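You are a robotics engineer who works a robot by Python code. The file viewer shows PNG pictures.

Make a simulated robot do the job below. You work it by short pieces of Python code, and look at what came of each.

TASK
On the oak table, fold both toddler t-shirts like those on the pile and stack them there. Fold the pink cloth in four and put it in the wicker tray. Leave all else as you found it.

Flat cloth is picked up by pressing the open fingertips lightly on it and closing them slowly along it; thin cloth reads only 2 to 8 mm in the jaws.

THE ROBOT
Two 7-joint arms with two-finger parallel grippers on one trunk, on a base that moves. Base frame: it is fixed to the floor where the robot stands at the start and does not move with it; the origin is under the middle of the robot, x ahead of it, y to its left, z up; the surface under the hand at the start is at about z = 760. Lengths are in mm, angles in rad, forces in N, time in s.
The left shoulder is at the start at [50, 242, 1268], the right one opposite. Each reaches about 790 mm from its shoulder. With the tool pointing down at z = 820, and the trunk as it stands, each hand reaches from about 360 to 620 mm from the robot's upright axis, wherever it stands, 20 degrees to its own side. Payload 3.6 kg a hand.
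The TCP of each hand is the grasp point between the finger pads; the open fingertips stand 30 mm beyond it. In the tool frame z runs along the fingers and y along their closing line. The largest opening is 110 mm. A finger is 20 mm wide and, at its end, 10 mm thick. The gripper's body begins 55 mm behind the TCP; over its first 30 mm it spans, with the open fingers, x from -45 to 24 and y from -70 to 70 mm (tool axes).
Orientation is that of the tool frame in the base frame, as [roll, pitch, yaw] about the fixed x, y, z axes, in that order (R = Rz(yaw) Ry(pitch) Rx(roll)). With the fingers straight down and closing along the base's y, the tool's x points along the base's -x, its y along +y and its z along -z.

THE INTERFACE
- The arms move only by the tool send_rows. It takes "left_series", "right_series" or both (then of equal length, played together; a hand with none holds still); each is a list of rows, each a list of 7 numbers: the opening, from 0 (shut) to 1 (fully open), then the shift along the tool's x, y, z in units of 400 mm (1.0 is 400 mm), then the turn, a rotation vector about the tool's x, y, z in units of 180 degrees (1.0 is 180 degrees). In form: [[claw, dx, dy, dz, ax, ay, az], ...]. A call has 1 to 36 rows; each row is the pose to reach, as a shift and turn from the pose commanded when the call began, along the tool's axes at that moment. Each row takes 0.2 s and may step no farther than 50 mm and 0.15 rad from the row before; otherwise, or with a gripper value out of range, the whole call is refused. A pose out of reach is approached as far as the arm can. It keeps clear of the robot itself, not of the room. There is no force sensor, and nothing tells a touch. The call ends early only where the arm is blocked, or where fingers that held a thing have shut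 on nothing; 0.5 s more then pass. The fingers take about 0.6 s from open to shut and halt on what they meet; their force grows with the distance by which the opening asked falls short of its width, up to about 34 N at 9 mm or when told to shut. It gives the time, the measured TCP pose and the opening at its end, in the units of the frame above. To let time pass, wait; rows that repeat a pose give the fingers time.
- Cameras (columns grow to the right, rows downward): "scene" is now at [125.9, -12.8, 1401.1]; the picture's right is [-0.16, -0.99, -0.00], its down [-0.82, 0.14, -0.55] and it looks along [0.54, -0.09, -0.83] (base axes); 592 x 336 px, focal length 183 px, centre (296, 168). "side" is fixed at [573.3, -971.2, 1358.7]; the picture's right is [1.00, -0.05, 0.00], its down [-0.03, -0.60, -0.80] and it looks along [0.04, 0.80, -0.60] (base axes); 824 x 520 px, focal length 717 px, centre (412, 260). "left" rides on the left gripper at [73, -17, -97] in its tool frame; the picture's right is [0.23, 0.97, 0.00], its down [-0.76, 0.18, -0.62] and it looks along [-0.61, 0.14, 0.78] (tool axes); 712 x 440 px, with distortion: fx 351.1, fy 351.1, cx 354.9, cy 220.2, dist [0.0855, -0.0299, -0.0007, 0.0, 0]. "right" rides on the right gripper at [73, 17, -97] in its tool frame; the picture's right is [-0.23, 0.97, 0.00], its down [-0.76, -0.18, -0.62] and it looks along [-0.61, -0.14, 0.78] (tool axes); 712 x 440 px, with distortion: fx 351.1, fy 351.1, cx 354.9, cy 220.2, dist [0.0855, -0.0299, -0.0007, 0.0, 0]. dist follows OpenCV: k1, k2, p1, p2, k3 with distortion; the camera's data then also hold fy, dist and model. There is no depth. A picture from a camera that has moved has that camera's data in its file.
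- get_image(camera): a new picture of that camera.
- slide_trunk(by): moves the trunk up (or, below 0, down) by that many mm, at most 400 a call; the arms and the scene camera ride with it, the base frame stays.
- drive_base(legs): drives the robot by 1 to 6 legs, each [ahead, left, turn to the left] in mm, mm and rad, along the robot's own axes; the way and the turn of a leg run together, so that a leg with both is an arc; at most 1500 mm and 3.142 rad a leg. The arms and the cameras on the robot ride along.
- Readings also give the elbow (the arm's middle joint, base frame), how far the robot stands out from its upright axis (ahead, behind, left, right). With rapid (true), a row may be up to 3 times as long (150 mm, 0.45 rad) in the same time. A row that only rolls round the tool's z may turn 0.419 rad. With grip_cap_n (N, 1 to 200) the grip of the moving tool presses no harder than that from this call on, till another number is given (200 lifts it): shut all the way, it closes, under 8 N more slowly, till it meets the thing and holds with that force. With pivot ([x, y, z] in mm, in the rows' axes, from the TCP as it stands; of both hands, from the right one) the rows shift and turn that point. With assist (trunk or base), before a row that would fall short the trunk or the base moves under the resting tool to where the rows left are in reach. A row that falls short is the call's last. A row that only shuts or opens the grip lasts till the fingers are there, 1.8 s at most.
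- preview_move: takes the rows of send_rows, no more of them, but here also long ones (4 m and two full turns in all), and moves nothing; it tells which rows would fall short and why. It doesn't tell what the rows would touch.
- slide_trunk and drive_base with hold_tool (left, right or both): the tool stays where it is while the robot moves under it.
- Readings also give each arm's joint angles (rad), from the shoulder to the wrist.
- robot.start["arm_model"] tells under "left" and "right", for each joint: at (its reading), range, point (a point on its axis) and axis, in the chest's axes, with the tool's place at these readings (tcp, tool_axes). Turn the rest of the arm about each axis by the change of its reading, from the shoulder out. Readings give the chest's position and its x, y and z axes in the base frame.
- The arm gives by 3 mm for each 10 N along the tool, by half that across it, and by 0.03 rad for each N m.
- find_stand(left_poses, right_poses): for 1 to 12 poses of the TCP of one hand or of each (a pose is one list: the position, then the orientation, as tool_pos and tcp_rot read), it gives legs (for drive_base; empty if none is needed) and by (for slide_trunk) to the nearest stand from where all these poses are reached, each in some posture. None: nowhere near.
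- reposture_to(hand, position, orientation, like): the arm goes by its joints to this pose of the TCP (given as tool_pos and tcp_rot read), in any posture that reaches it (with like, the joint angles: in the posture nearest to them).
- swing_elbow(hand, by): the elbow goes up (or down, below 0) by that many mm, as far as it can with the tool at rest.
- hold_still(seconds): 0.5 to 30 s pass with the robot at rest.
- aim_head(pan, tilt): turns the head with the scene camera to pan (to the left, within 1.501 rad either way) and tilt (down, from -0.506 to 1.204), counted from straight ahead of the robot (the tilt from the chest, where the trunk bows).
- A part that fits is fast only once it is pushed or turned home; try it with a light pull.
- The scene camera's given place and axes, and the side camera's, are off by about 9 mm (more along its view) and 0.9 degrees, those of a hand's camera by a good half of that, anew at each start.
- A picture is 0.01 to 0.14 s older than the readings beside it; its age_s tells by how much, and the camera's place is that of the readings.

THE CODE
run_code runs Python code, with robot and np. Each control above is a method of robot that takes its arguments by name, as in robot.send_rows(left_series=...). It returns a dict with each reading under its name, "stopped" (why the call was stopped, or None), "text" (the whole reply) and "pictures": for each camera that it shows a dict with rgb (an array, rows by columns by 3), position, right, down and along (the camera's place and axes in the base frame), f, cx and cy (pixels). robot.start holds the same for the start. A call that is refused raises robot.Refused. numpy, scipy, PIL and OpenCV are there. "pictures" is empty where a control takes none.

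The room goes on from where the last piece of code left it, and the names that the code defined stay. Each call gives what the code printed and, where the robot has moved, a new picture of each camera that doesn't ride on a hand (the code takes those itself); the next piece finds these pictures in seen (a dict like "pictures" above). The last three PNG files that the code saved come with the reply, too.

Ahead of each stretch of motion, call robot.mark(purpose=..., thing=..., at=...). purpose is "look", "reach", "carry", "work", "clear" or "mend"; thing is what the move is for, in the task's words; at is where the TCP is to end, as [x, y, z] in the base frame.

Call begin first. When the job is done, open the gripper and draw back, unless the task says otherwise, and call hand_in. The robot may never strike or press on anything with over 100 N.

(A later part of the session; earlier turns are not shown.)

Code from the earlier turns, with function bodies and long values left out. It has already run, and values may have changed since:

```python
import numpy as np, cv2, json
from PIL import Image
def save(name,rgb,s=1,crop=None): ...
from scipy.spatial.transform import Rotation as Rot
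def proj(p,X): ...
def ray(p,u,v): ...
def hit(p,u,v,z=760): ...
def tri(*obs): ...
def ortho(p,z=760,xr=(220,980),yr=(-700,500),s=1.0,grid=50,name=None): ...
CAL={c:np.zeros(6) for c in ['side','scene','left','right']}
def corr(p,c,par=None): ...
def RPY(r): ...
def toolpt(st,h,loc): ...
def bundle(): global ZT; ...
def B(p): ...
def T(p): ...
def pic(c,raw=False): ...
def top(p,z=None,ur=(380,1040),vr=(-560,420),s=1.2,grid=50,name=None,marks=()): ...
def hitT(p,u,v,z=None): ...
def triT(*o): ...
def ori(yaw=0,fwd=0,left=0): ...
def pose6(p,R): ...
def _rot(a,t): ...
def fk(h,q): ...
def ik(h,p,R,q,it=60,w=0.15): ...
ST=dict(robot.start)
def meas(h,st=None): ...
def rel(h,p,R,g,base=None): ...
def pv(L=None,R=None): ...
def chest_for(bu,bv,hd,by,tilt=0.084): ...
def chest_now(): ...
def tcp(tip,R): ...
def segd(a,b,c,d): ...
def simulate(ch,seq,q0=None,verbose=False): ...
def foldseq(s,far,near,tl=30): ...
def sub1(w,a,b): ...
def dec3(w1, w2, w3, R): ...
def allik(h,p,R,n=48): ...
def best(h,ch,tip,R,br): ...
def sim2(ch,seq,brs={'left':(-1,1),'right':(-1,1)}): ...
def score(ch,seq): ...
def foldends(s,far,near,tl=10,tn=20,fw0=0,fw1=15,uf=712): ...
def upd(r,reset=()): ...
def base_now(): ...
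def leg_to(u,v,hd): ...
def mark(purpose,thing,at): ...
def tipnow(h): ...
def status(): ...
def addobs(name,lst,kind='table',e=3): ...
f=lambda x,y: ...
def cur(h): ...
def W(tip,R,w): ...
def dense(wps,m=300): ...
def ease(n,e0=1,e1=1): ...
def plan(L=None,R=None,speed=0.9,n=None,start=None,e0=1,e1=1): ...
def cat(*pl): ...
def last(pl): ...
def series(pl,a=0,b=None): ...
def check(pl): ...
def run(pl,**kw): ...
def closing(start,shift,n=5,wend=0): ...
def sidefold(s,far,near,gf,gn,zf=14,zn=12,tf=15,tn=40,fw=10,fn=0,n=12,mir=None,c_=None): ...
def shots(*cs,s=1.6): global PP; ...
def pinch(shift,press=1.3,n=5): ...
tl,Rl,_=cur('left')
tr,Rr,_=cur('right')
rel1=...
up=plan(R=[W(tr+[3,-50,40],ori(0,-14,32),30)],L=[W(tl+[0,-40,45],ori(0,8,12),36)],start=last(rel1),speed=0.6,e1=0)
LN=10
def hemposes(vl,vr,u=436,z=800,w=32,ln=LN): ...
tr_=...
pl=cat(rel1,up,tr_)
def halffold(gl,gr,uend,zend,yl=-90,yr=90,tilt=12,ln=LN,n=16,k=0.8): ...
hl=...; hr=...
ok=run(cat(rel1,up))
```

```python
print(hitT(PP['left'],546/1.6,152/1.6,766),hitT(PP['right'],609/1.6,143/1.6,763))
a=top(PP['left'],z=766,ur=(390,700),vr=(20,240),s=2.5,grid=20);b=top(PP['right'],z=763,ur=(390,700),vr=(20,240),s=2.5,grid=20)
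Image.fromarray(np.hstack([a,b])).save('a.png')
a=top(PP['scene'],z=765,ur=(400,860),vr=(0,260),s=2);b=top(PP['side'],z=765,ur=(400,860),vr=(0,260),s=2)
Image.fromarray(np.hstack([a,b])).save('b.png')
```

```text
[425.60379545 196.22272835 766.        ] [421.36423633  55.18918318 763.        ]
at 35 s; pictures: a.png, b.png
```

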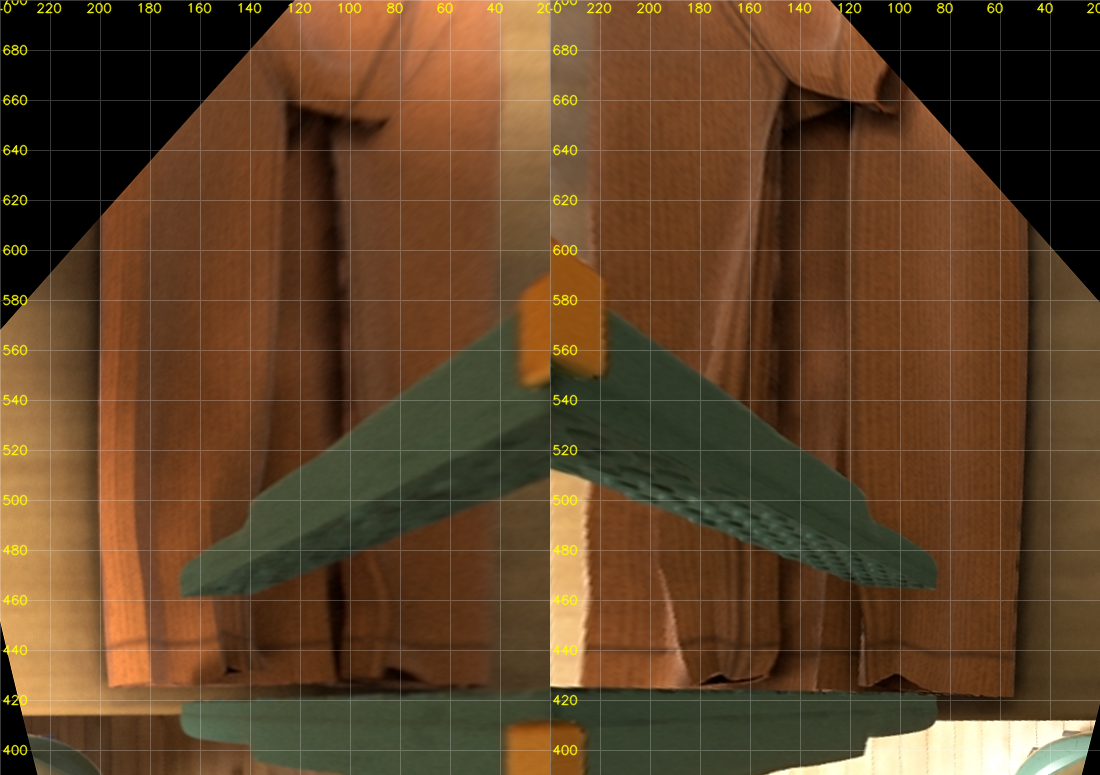

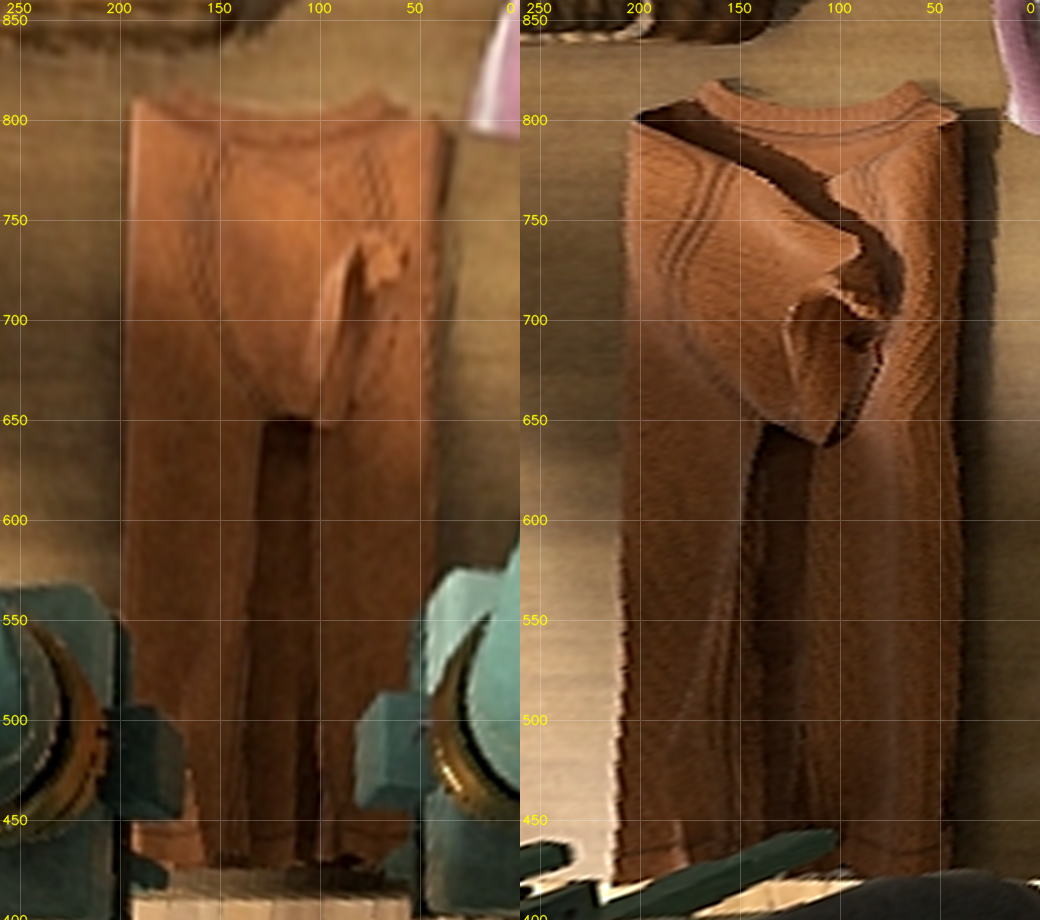

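```python
ap=plan(L=[W((437,181,780),ori(-90,0,-10),30),W((437,181,762),ori(-90,0,-10),30)],R=[W((433.5,69,778),ori(90,0,10),30),W((433.5,69,759),ori(90,0,10),30)],speed=0.4)
if check(ap):
    run(ap);status()
    ok=pinch({'left':(11,0,0),'right':(11,0,0)},press=1.6)
    shots('left','right')
```

```text
[4 rows] every row is in reach
t 37.0 base [164.1 121.6  -0.1] chest [ 238.  120. 1120.] tilt 0.213 trunk [-233.0, 530.0]
 left: tip [437.  181.4 765.5] off [-0.2  0.4  3.5] ang 0.4 w 31.4 q [ 1.45  0.53 -1.86  2.44  1.44 -1.62  0.9 ] el [ 525.  493. 1014.]
 right: tip [433.6  69.3 763.5] off [-0.3  0.2  4.5] ang 0.9 w 29.8 q [ 1.28  0.51 -1.71  2.42  1.48 -1.79  0.9 ] el [ 506. -250.  973.]
{'left': 3.6, 'right': 4.0}
at 39 s; pictures: scene, side, a.png, b.png
```

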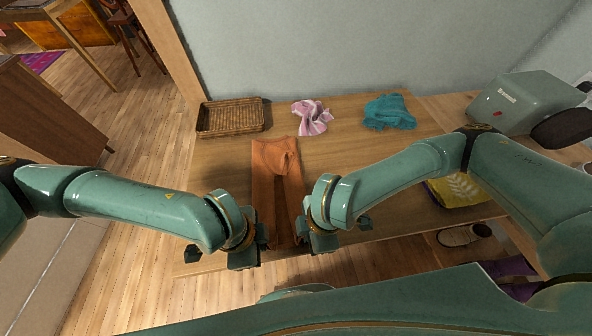

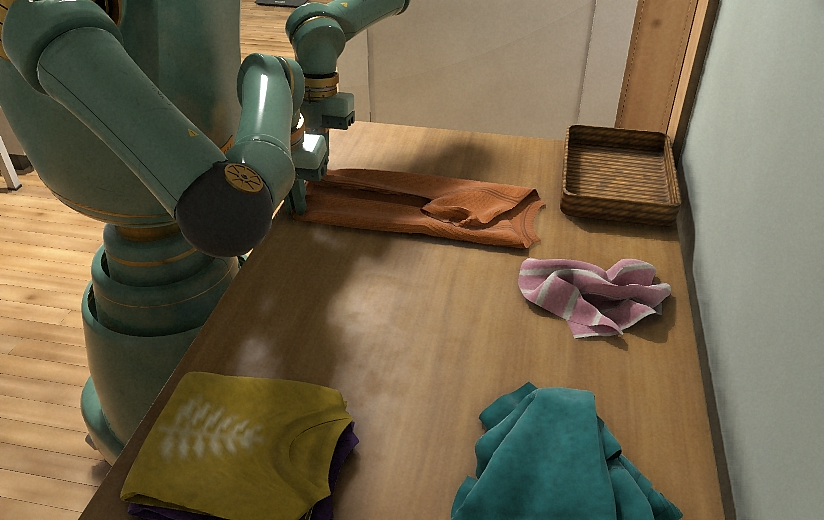

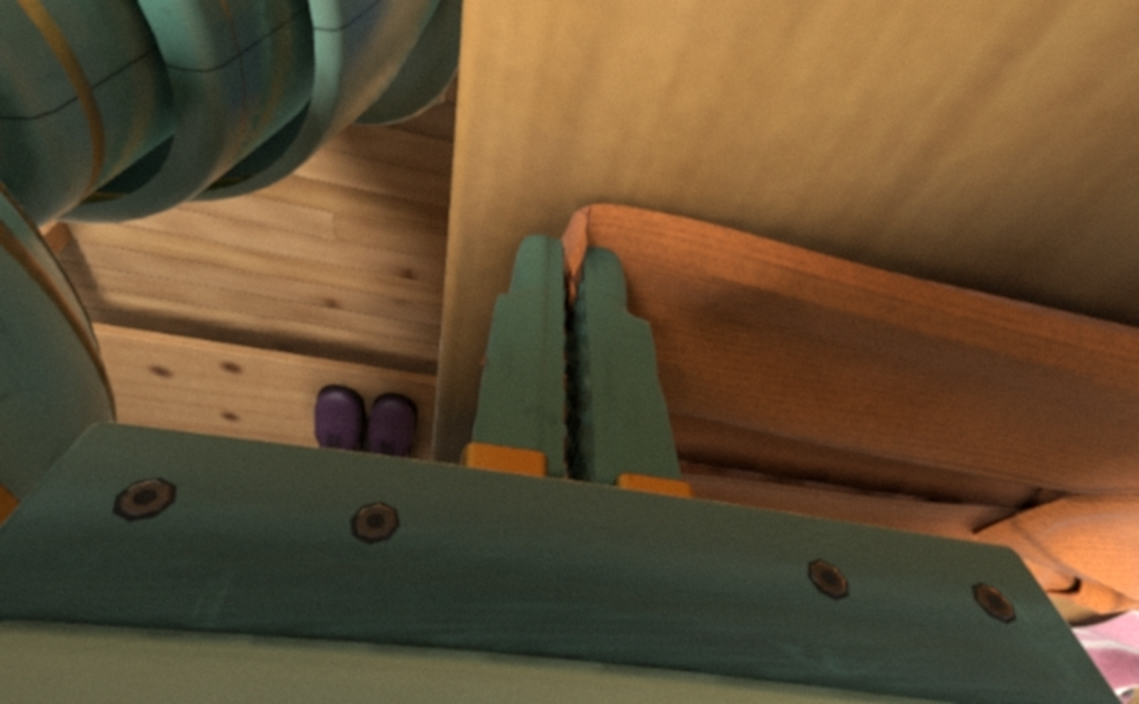

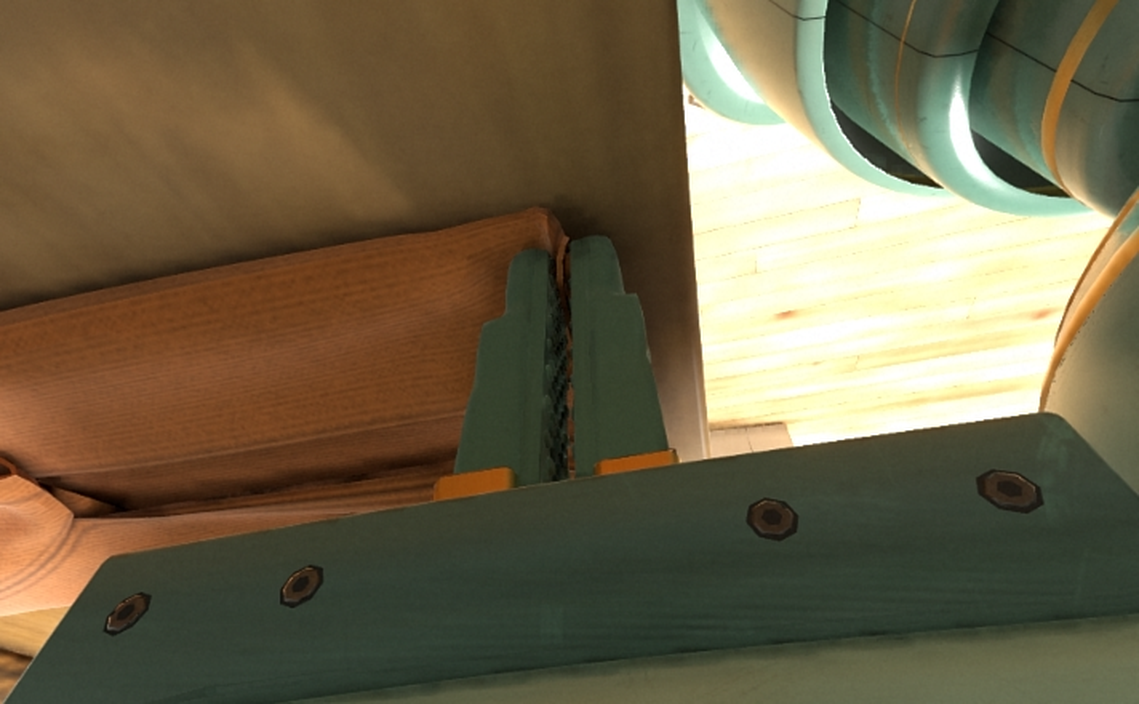

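```python
hf=halffold(cur('left')[0],cur('right')[0],775,{'left':790,'right':787},tilt=12,ln=10,n=17,k=0.85)
for h in hf:
    for t,w in zip(ease(17),hf[h]): w[0][1]-=8*t
if check(hf):
    mark('work','orange t-shirt, hem to collar',tcp(*hf['left'][-1][:2]))
    run(hf);status();shots('left','right'); save('c.png',PP['side']['rgb'],4,(330,110,600,280))
```

```text
[17 rows] every row is in reach
t 42.8 base [164.2 121.7  -0.1] chest [ 240.  120. 1119.] tilt 0.215 trunk [-233.0, 530.0]
 left: tip [775.6 173.1 789.6] off [ 0.6  0.  -0.4] ang 0.2 w 3.6 q [ 1.56  0.03 -1.48  0.6   2.21 -1.83 -0.44] el [ 566.  342. 1048.]
 right: tip [775.5  61.4 786.2] off [ 0.4  0.4 -0.8] ang 0.3 w 4.0 q [ 1.51  0.02 -1.31  0.58  2.08 -1.9  -0.44] el [ 561. -100. 1037.]
at 43 s; pictures: scene, side, a.png, b.png, c.png
```

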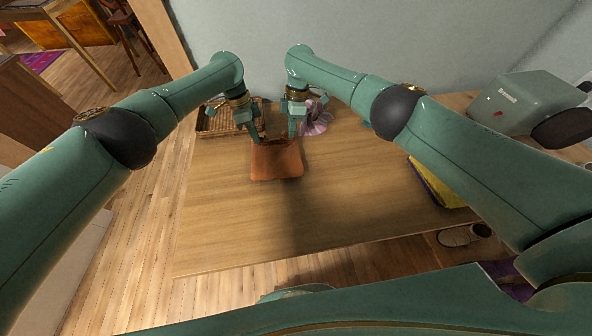

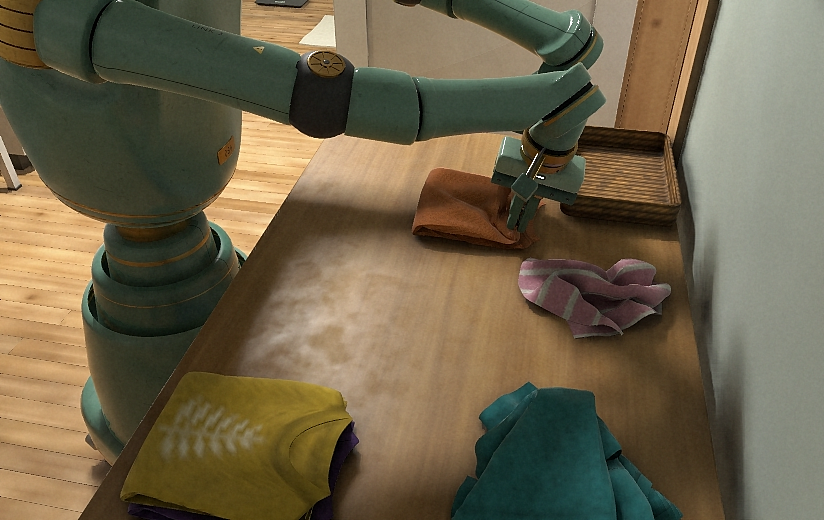

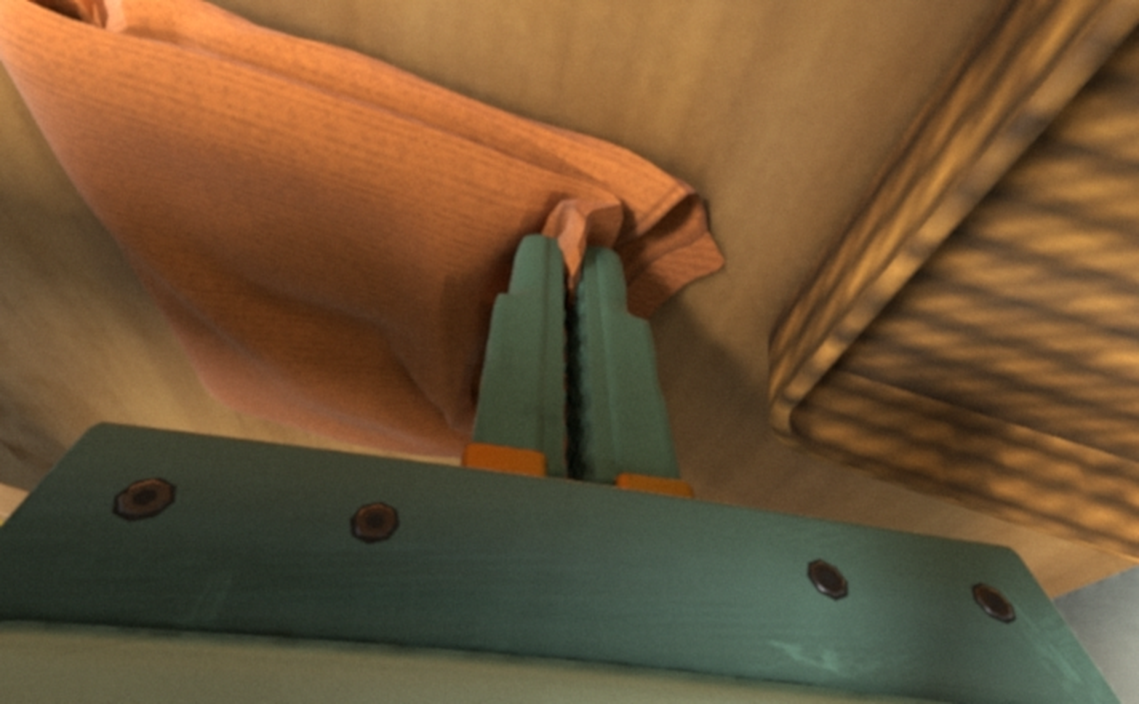

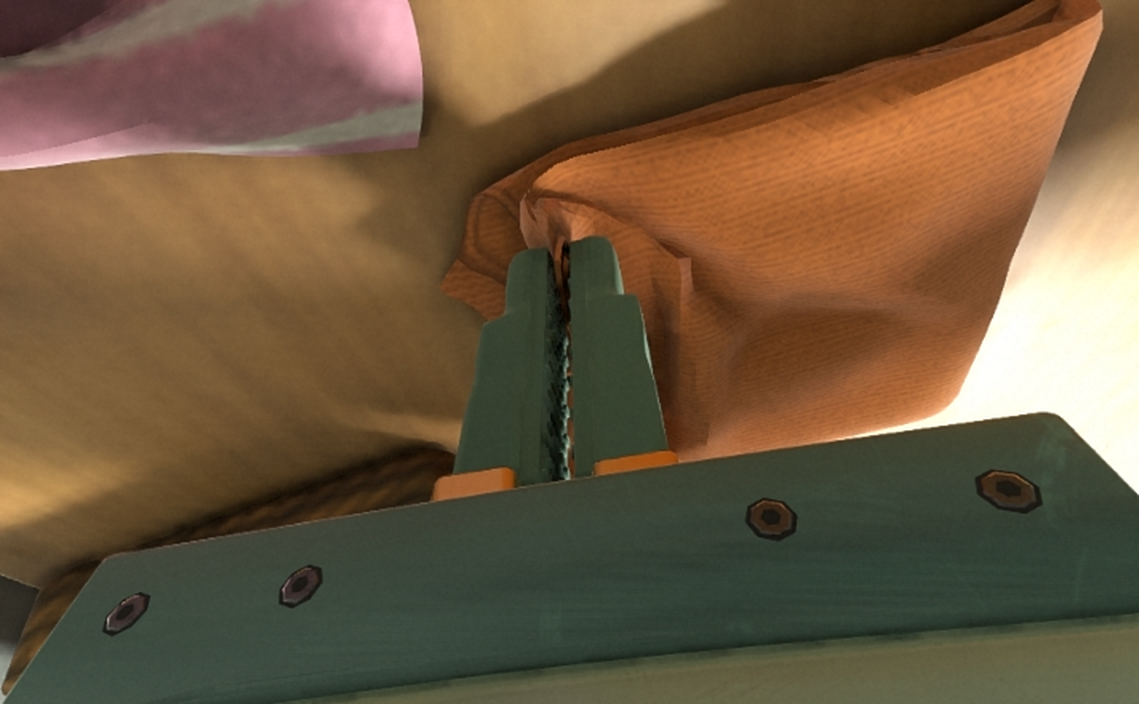

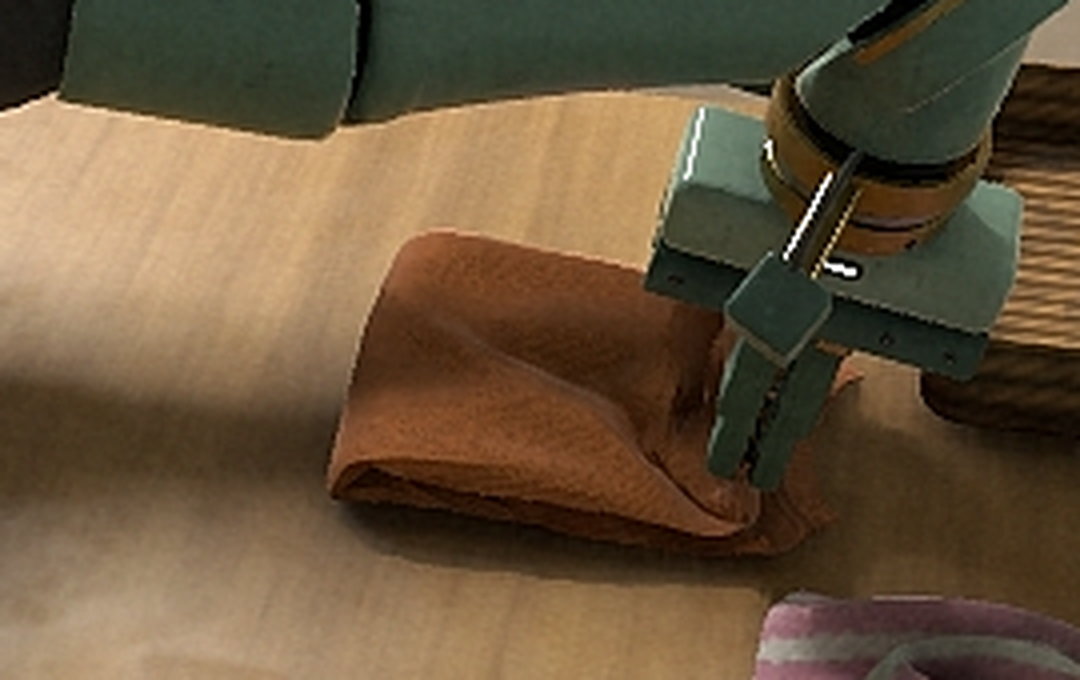

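```python
save('a.png',PP['right']['rgb'],4,(260,80,540,300));save('b.png',PP['side']['rgb'],8,(440,160,570,260));save('c.png',PP['scene']['rgb'],10,(235,115,325,190))
print(triT((PP['right'],688/1.6,259/1.6),(PP['side'],330+655/4,110+457/4)))
print(hitT(PP['side'],330+330/4,110+490/4,768),hitT(PP['side'],330+410/4,110+240/4,775))
```

```text
(array([742.3,  82.5, 771.7]), array([3.2, 3.2]))
[632.11294991  39.39773261 768.        ] [629.94477885 209.79759192 775.        ]
at 43 s; pictures: a.png, b.png, c.png
```

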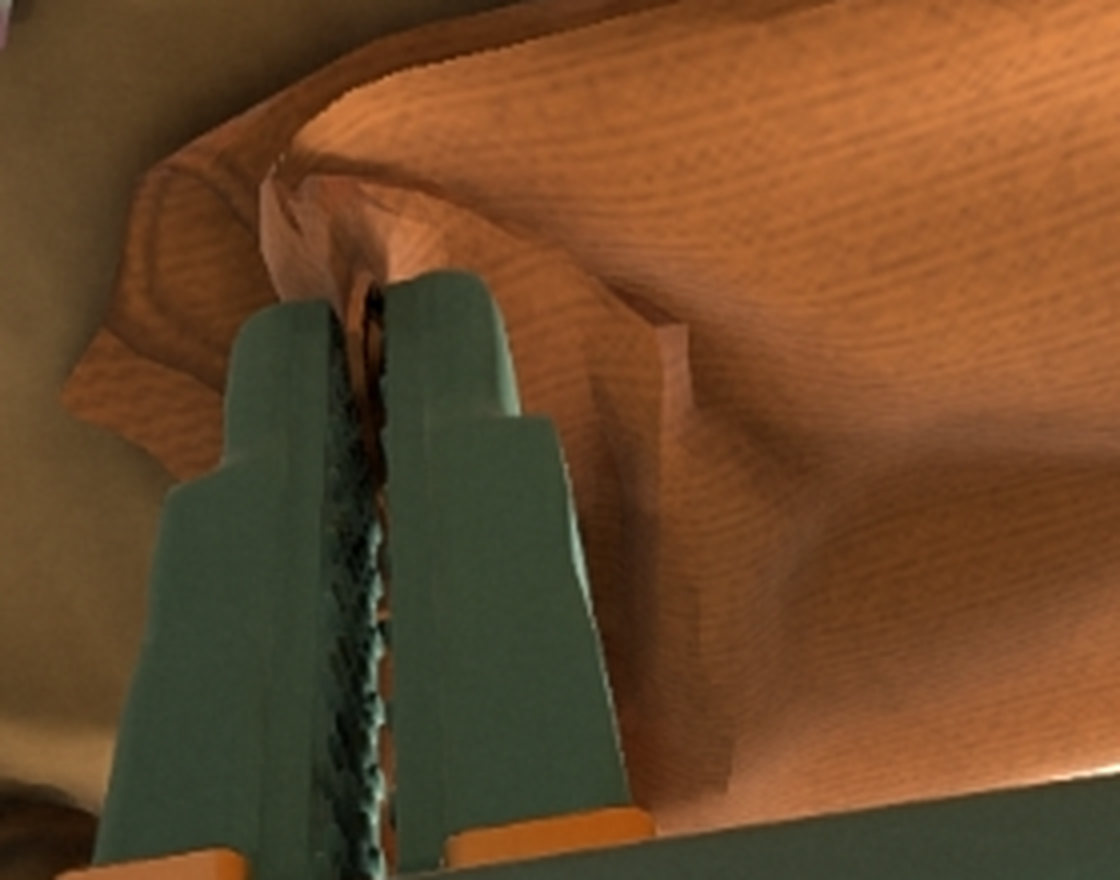

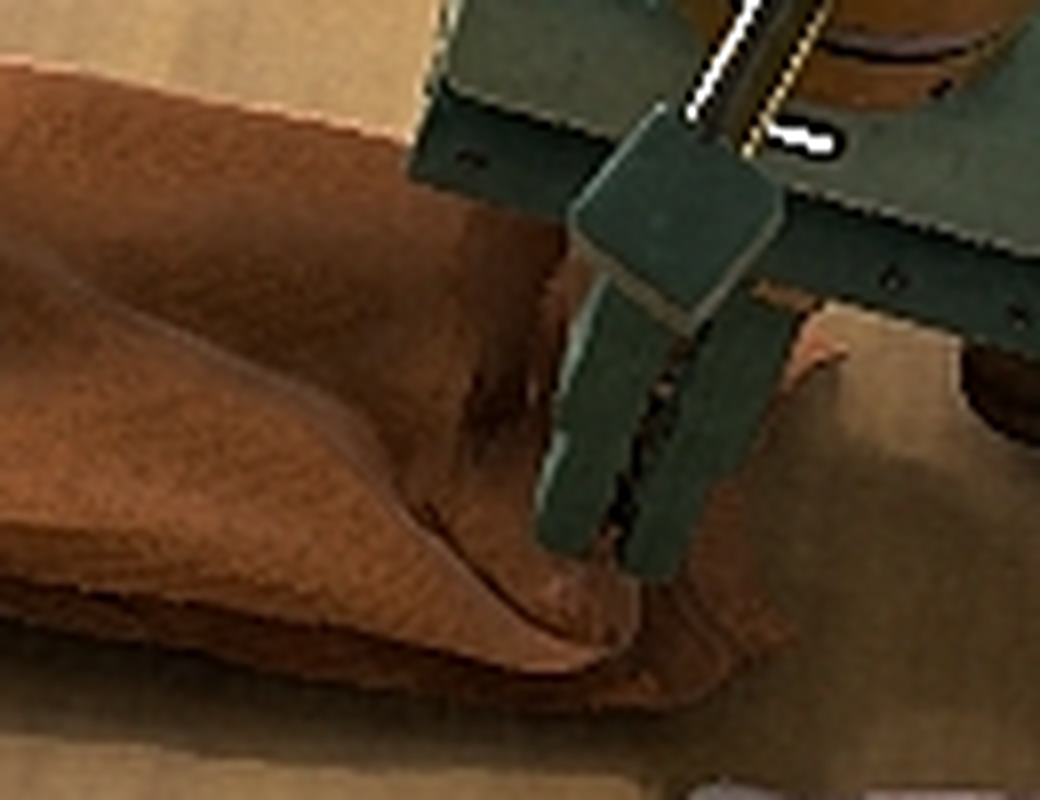

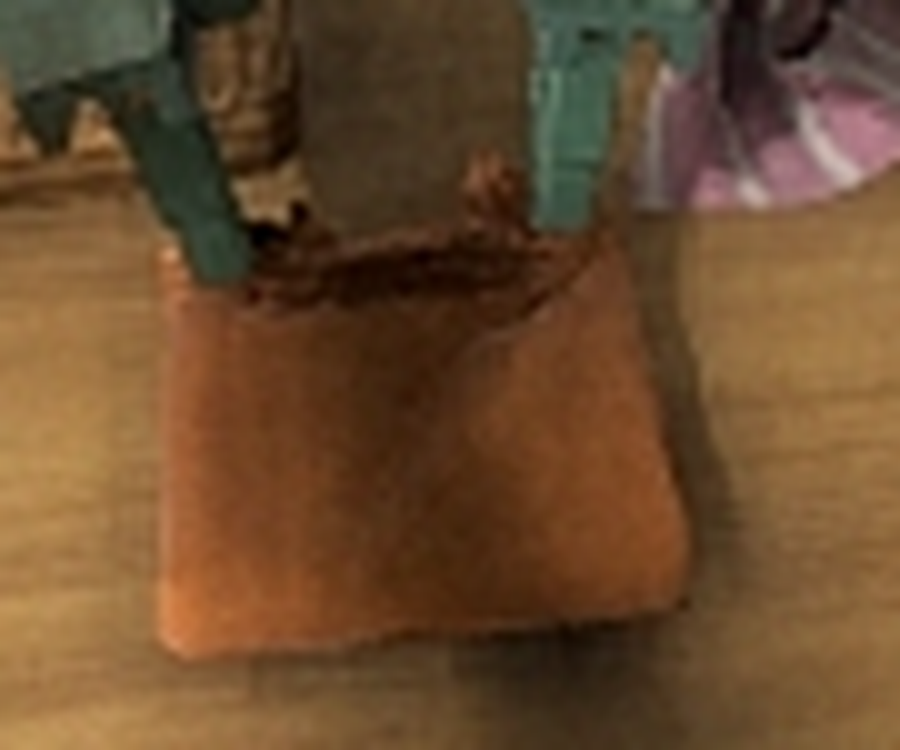

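```python
def both(f): return {h:f(h) for h in('left','right')}
YW={'left':-90,'right':90};SG={'left':-1,'right':1}
rel1=both(lambda h:[W(cur(h)[0]+[4,0,0],ori(YW[h],-10,SG[h]*10),14),W(cur(h)[0]+[11,0,0],ori(YW[h],-8,SG[h]*10),26),W(cur(h)[0]+[24,0,-2],ori(YW[h],-4,SG[h]*10),30),W(cur(h)[0]+[36,0,2],ori(YW[h],0,SG[h]*10),30),W(cur(h)[0]+[36,0,22],ori(YW[h],0,SG[h]*10),32)])
VG={'left':173,'right':58}
tr_=plan(L=[W((770,173,835),ori(-90,0,-10),36),W((660,173,825),ori(-90,0,-10),42),W((644,173,805),ori(-90,0,-10),42)],
         R=[W((770,60,835),ori(90,0,10),36),W((660,59,825),ori(90,0,10),42),W((644,59,803),ori(90,0,10),42)],start=last(rel1),e0=0,speed=0.8)
if check(cat(rel1,tr_)):
    mark('clear','orange t-shirt',tcp(*rel1['left'][-1][:2])); ok=run(rel1)
    mark('reach','orange t-shirt, folded edge',(644,173,792)); run(tr_)
    status();shots('left','right'); save('c.png',PP['side']['rgb'],4,(330,110,600,280))
```

```text
[11 rows] every row is in reach
t 46.0 base [164.2 121.7  -0.1] chest [ 240.  120. 1119.] tilt 0.215 trunk [-233.0, 530.0]
 left: tip [644.3 173.4 804.9] off [ 0.4  0.2 -0. ] ang 0.5 w 41.6 q [ 1.61  0.48 -1.64  1.78  1.88 -1.54  0.19] el [ 545.  479. 1062.]
 right: tip [643.8  59.2 802. ] off [-0.2  0.1 -1. ] ang 0.2 w 42.0 q [ 1.44  0.5  -1.44  1.79  1.84 -1.71  0.21] el [ 530. -245. 1020.]
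at 46 s; pictures: scene, side, a.png, b.png, c.png
```

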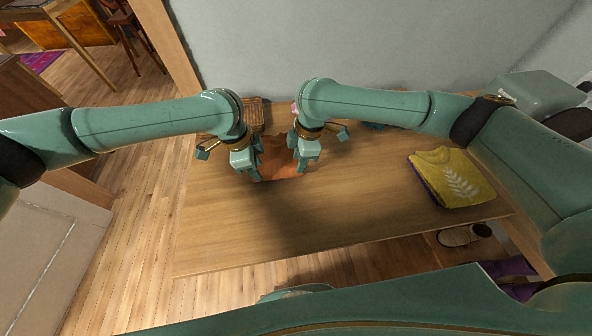

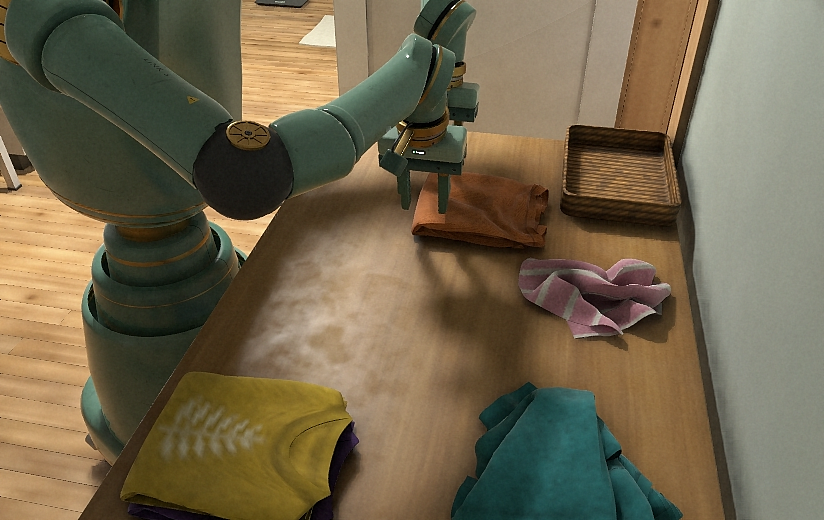

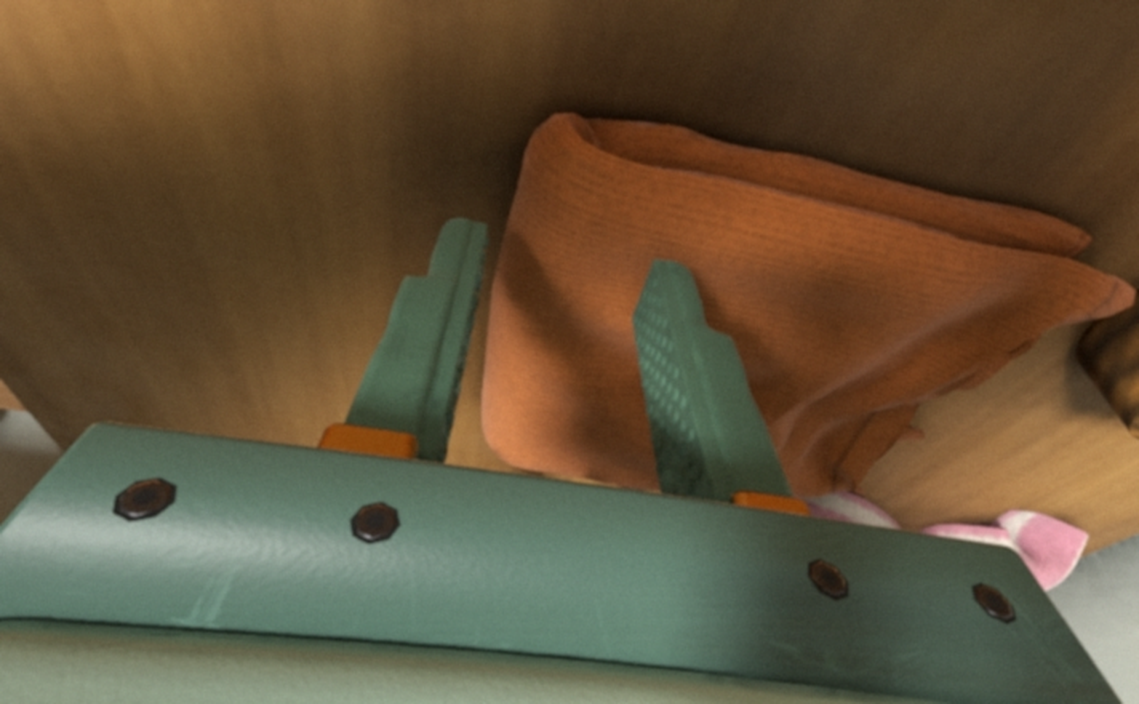

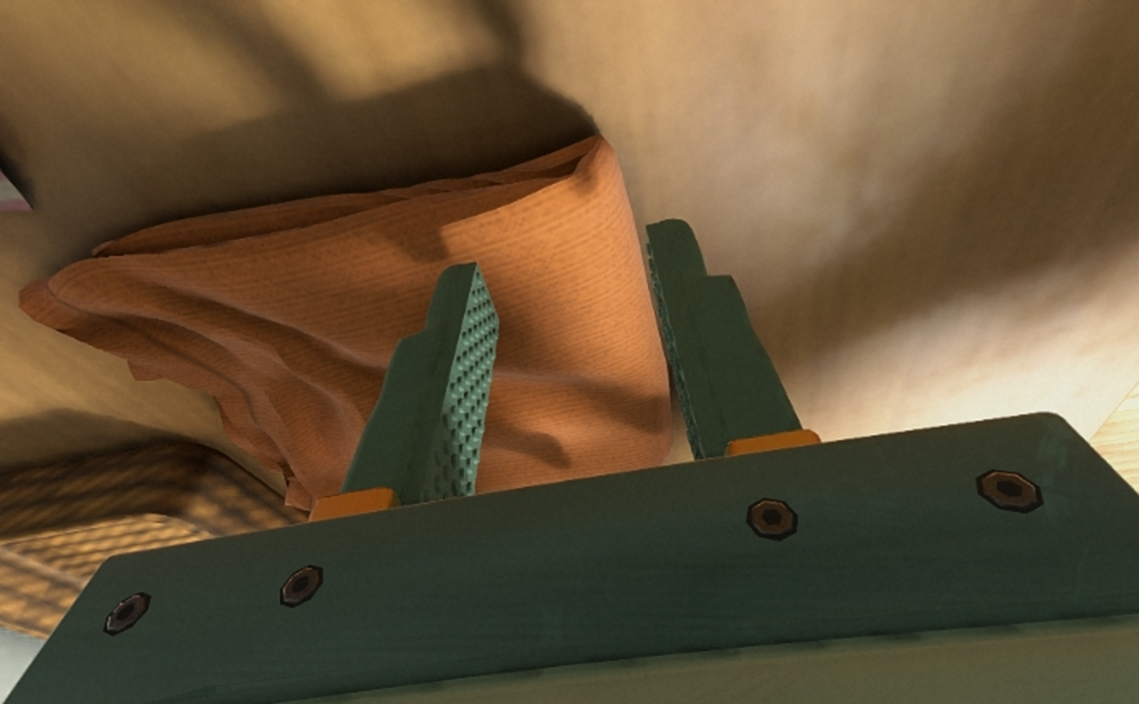

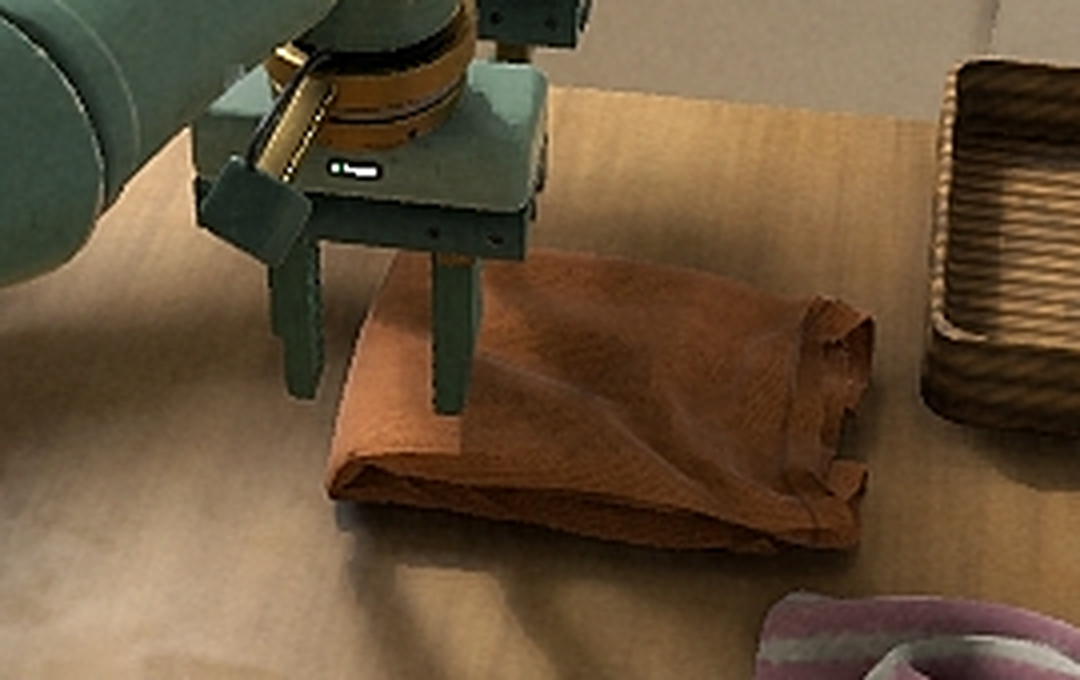

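```python
for px in [(530,140),(505,240),(484,400)]: print('L',hitT(PP['left'],px[0]/1.6,px[1]/1.6,773).round(1))
for px in [(610,145),(636,240),(672,420)]: print('R',hitT(PP['right'],px[0]/1.6,px[1]/1.6,769).round(1))
def pair(cen,phi,half=57,tilt=0,ln=10,w=0,swap=False,dz=(1.5,-1.5)):
    """two hands side by side, cameras outward; phi=0: left hand at +v. tilt>0: fingers lean to the pair's own +u"""
    Rz=Rot.from_euler('z',phi,degrees=True).as_matrix(); cen=np.array(cen,float)
    return {h:W(cen+Rz@[0,-SG[h]*half,0]+[0,0,d],Rz@ori(YW[h],tilt,SG[h]*ln),w) for h,d in zip(('left','right'),dz)}
def pplan(ps,**kw): return plan(L=[p['left'] for p in ps],R=[p['right'] for p in ps],**kw)
g0=pair((660,116,763),0)
lift=pplan([pair((668,116,800),0),pair((690,110,880),8),pair((660,95,955),40),pair((600,100,965),90)],start=g0,speed=0.8)
check(cat({h:[g0[h]] for h in g0},lift))
```

```text
L [628.3 190.  773. ]
L [626.3 155.3 773. ]
L [629.6  68.9 773. ]
R [628.6  47.3 769. ]
R [625.9  81.5 769. ]
R [624.  188.8 769. ]
[18 rows] every row is in reach
at 46 s; pictures: scene, side
```

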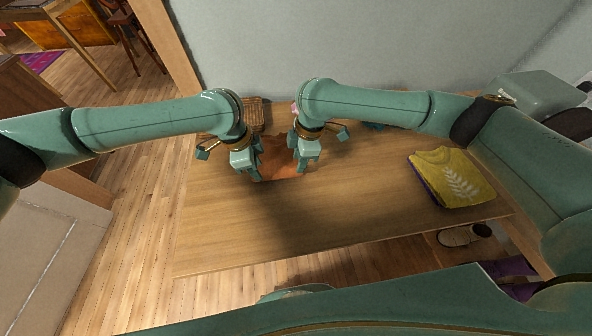

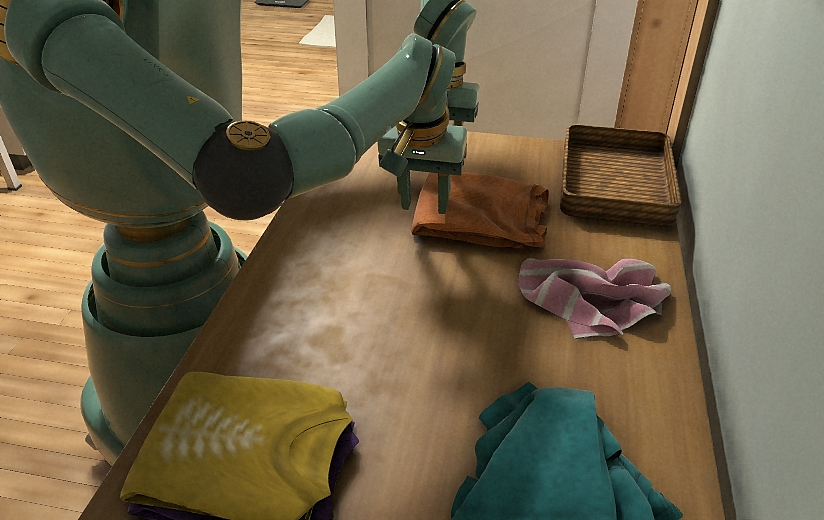

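```python
ap=pplan([pair((641,118,785),0,58,w=40),pair((641,118,763),0,58,w=40)],speed=0.35)
run(ap);status()
ok=pinch({'left':(10,0,0),'right':(10,0,0)},press=2.0)
shots('left','right'); save('c.png',PP['side']['rgb'],4,(330,110,600,280))
```

```text
t 47.3 base [164.1 121.6  -0.1] chest [ 238.  120. 1120.] tilt 0.213 trunk [-233.0, 530.0]
 left: tip [641.6 176.3 769.8] off [0.3 0.3 5.3] ang 0.5 w 41.4 q [ 1.52  0.49 -1.66  1.76  1.77 -1.48  0.15] el [ 540.  481. 1038.]
 right: tip [640.9  61.4 765.5] off [-0.4  1.4  4. ] ang 0.5 w 39.0 q [ 1.36  0.48 -1.46  1.75  1.73 -1.66  0.17] el [ 522. -241.  999.]
{'left': 6.8, 'right': 7.4}
at 49 s; pictures: scene, side, a.png, b.png, c.png
```

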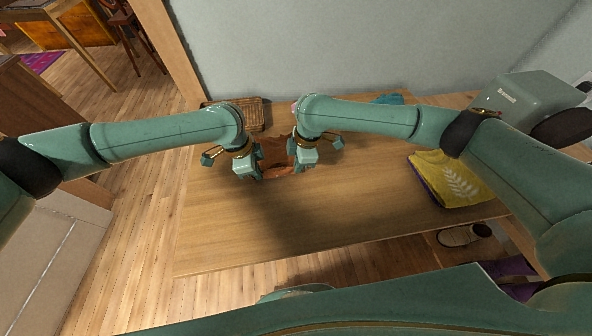

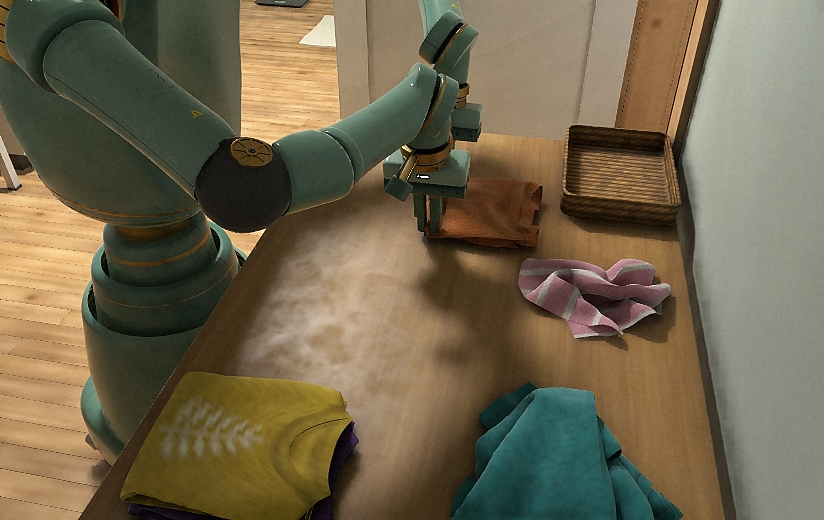

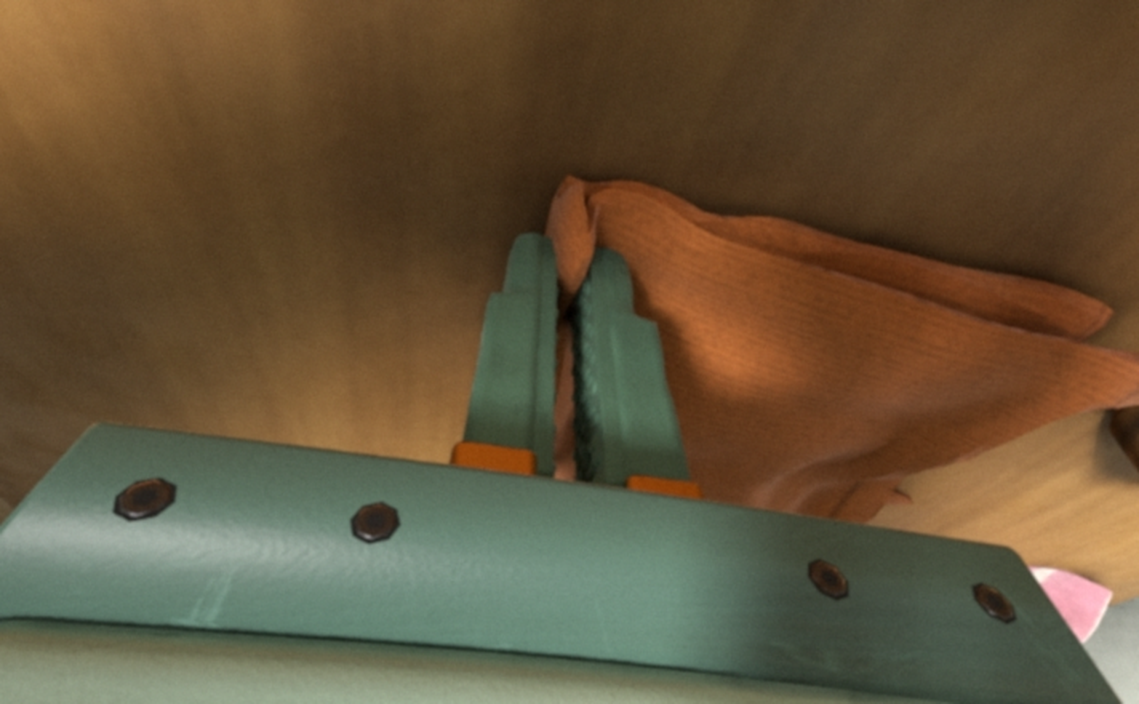

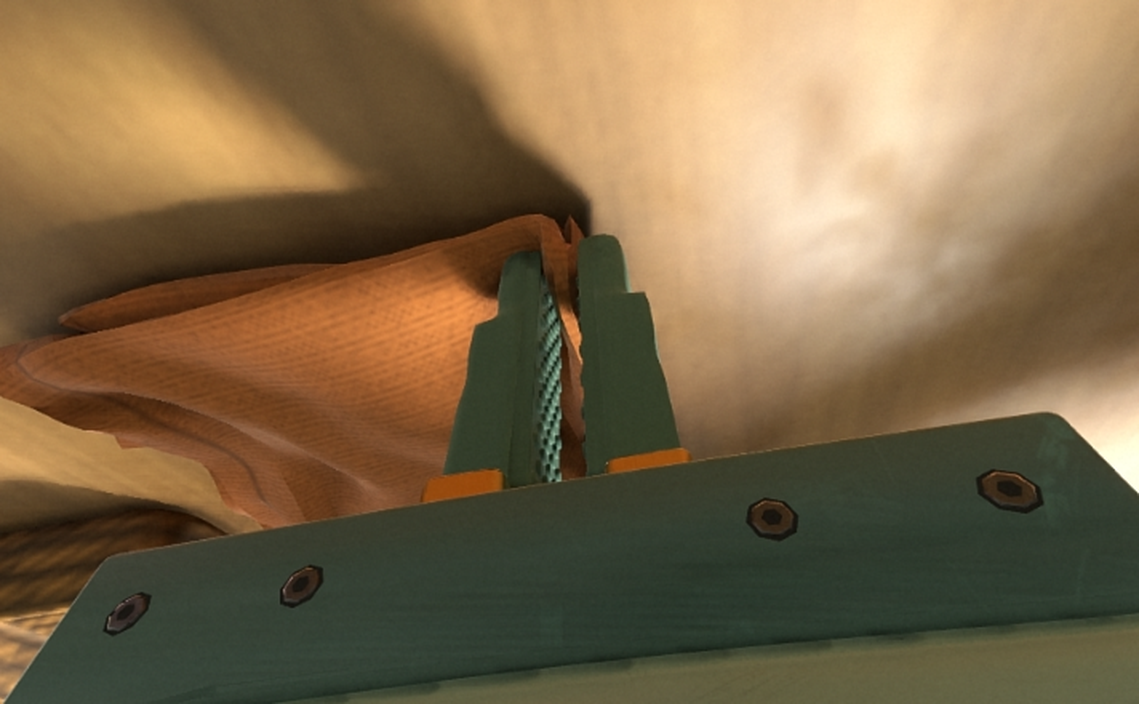

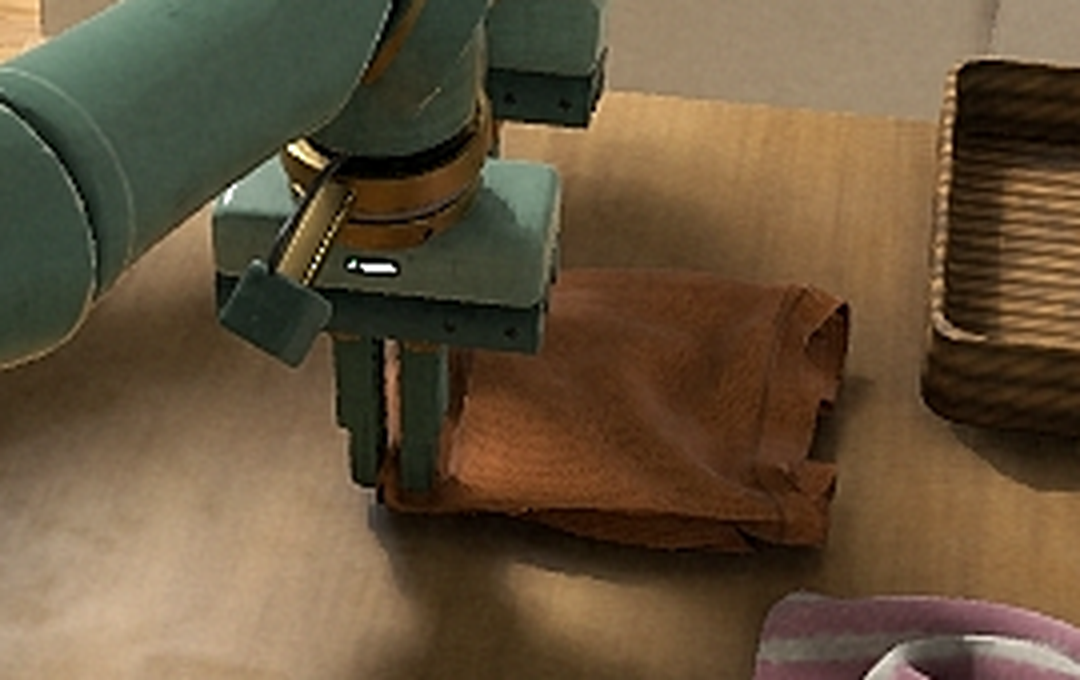

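```python
lift=pplan([pair((658,118,805),0,58),pair((685,114,885),5,58),pair((665,100,955),35,58),pair((630,95,965),90,58)],speed=0.8)
if check(lift):
    mark('carry','orange t-shirt',(455,-378,830)); run(lift); status(); shots('left','right'); save('c.png',PP['side']['rgb'],3,(280,30,600,290))
```

```text
[17 rows] every row is in reach
t 53.3 base [164.2 121.7  -0.1] chest [ 240.  120. 1119.] tilt 0.216 trunk [-233.0, 530.0]
 left: tip [572.9  95.5 966.9] off [0.9 0.4 0.4] ang 0.2 w 6.1 q [ 2.38  0.11 -1.89  1.94  2.29 -1.41  2.11] el [ 525.  367. 1282.]
 right: tip [688.2  95.8 963.2] off [ 0.2  0.7 -0.3] ang 0.2 w 6.5 q [ 1.76  0.14 -1.3   1.26  2.55 -2.43 -1.07] el [ 571. -140. 1113.]
at 54 s; pictures: scene, side, a.png, b.png, c.png
```

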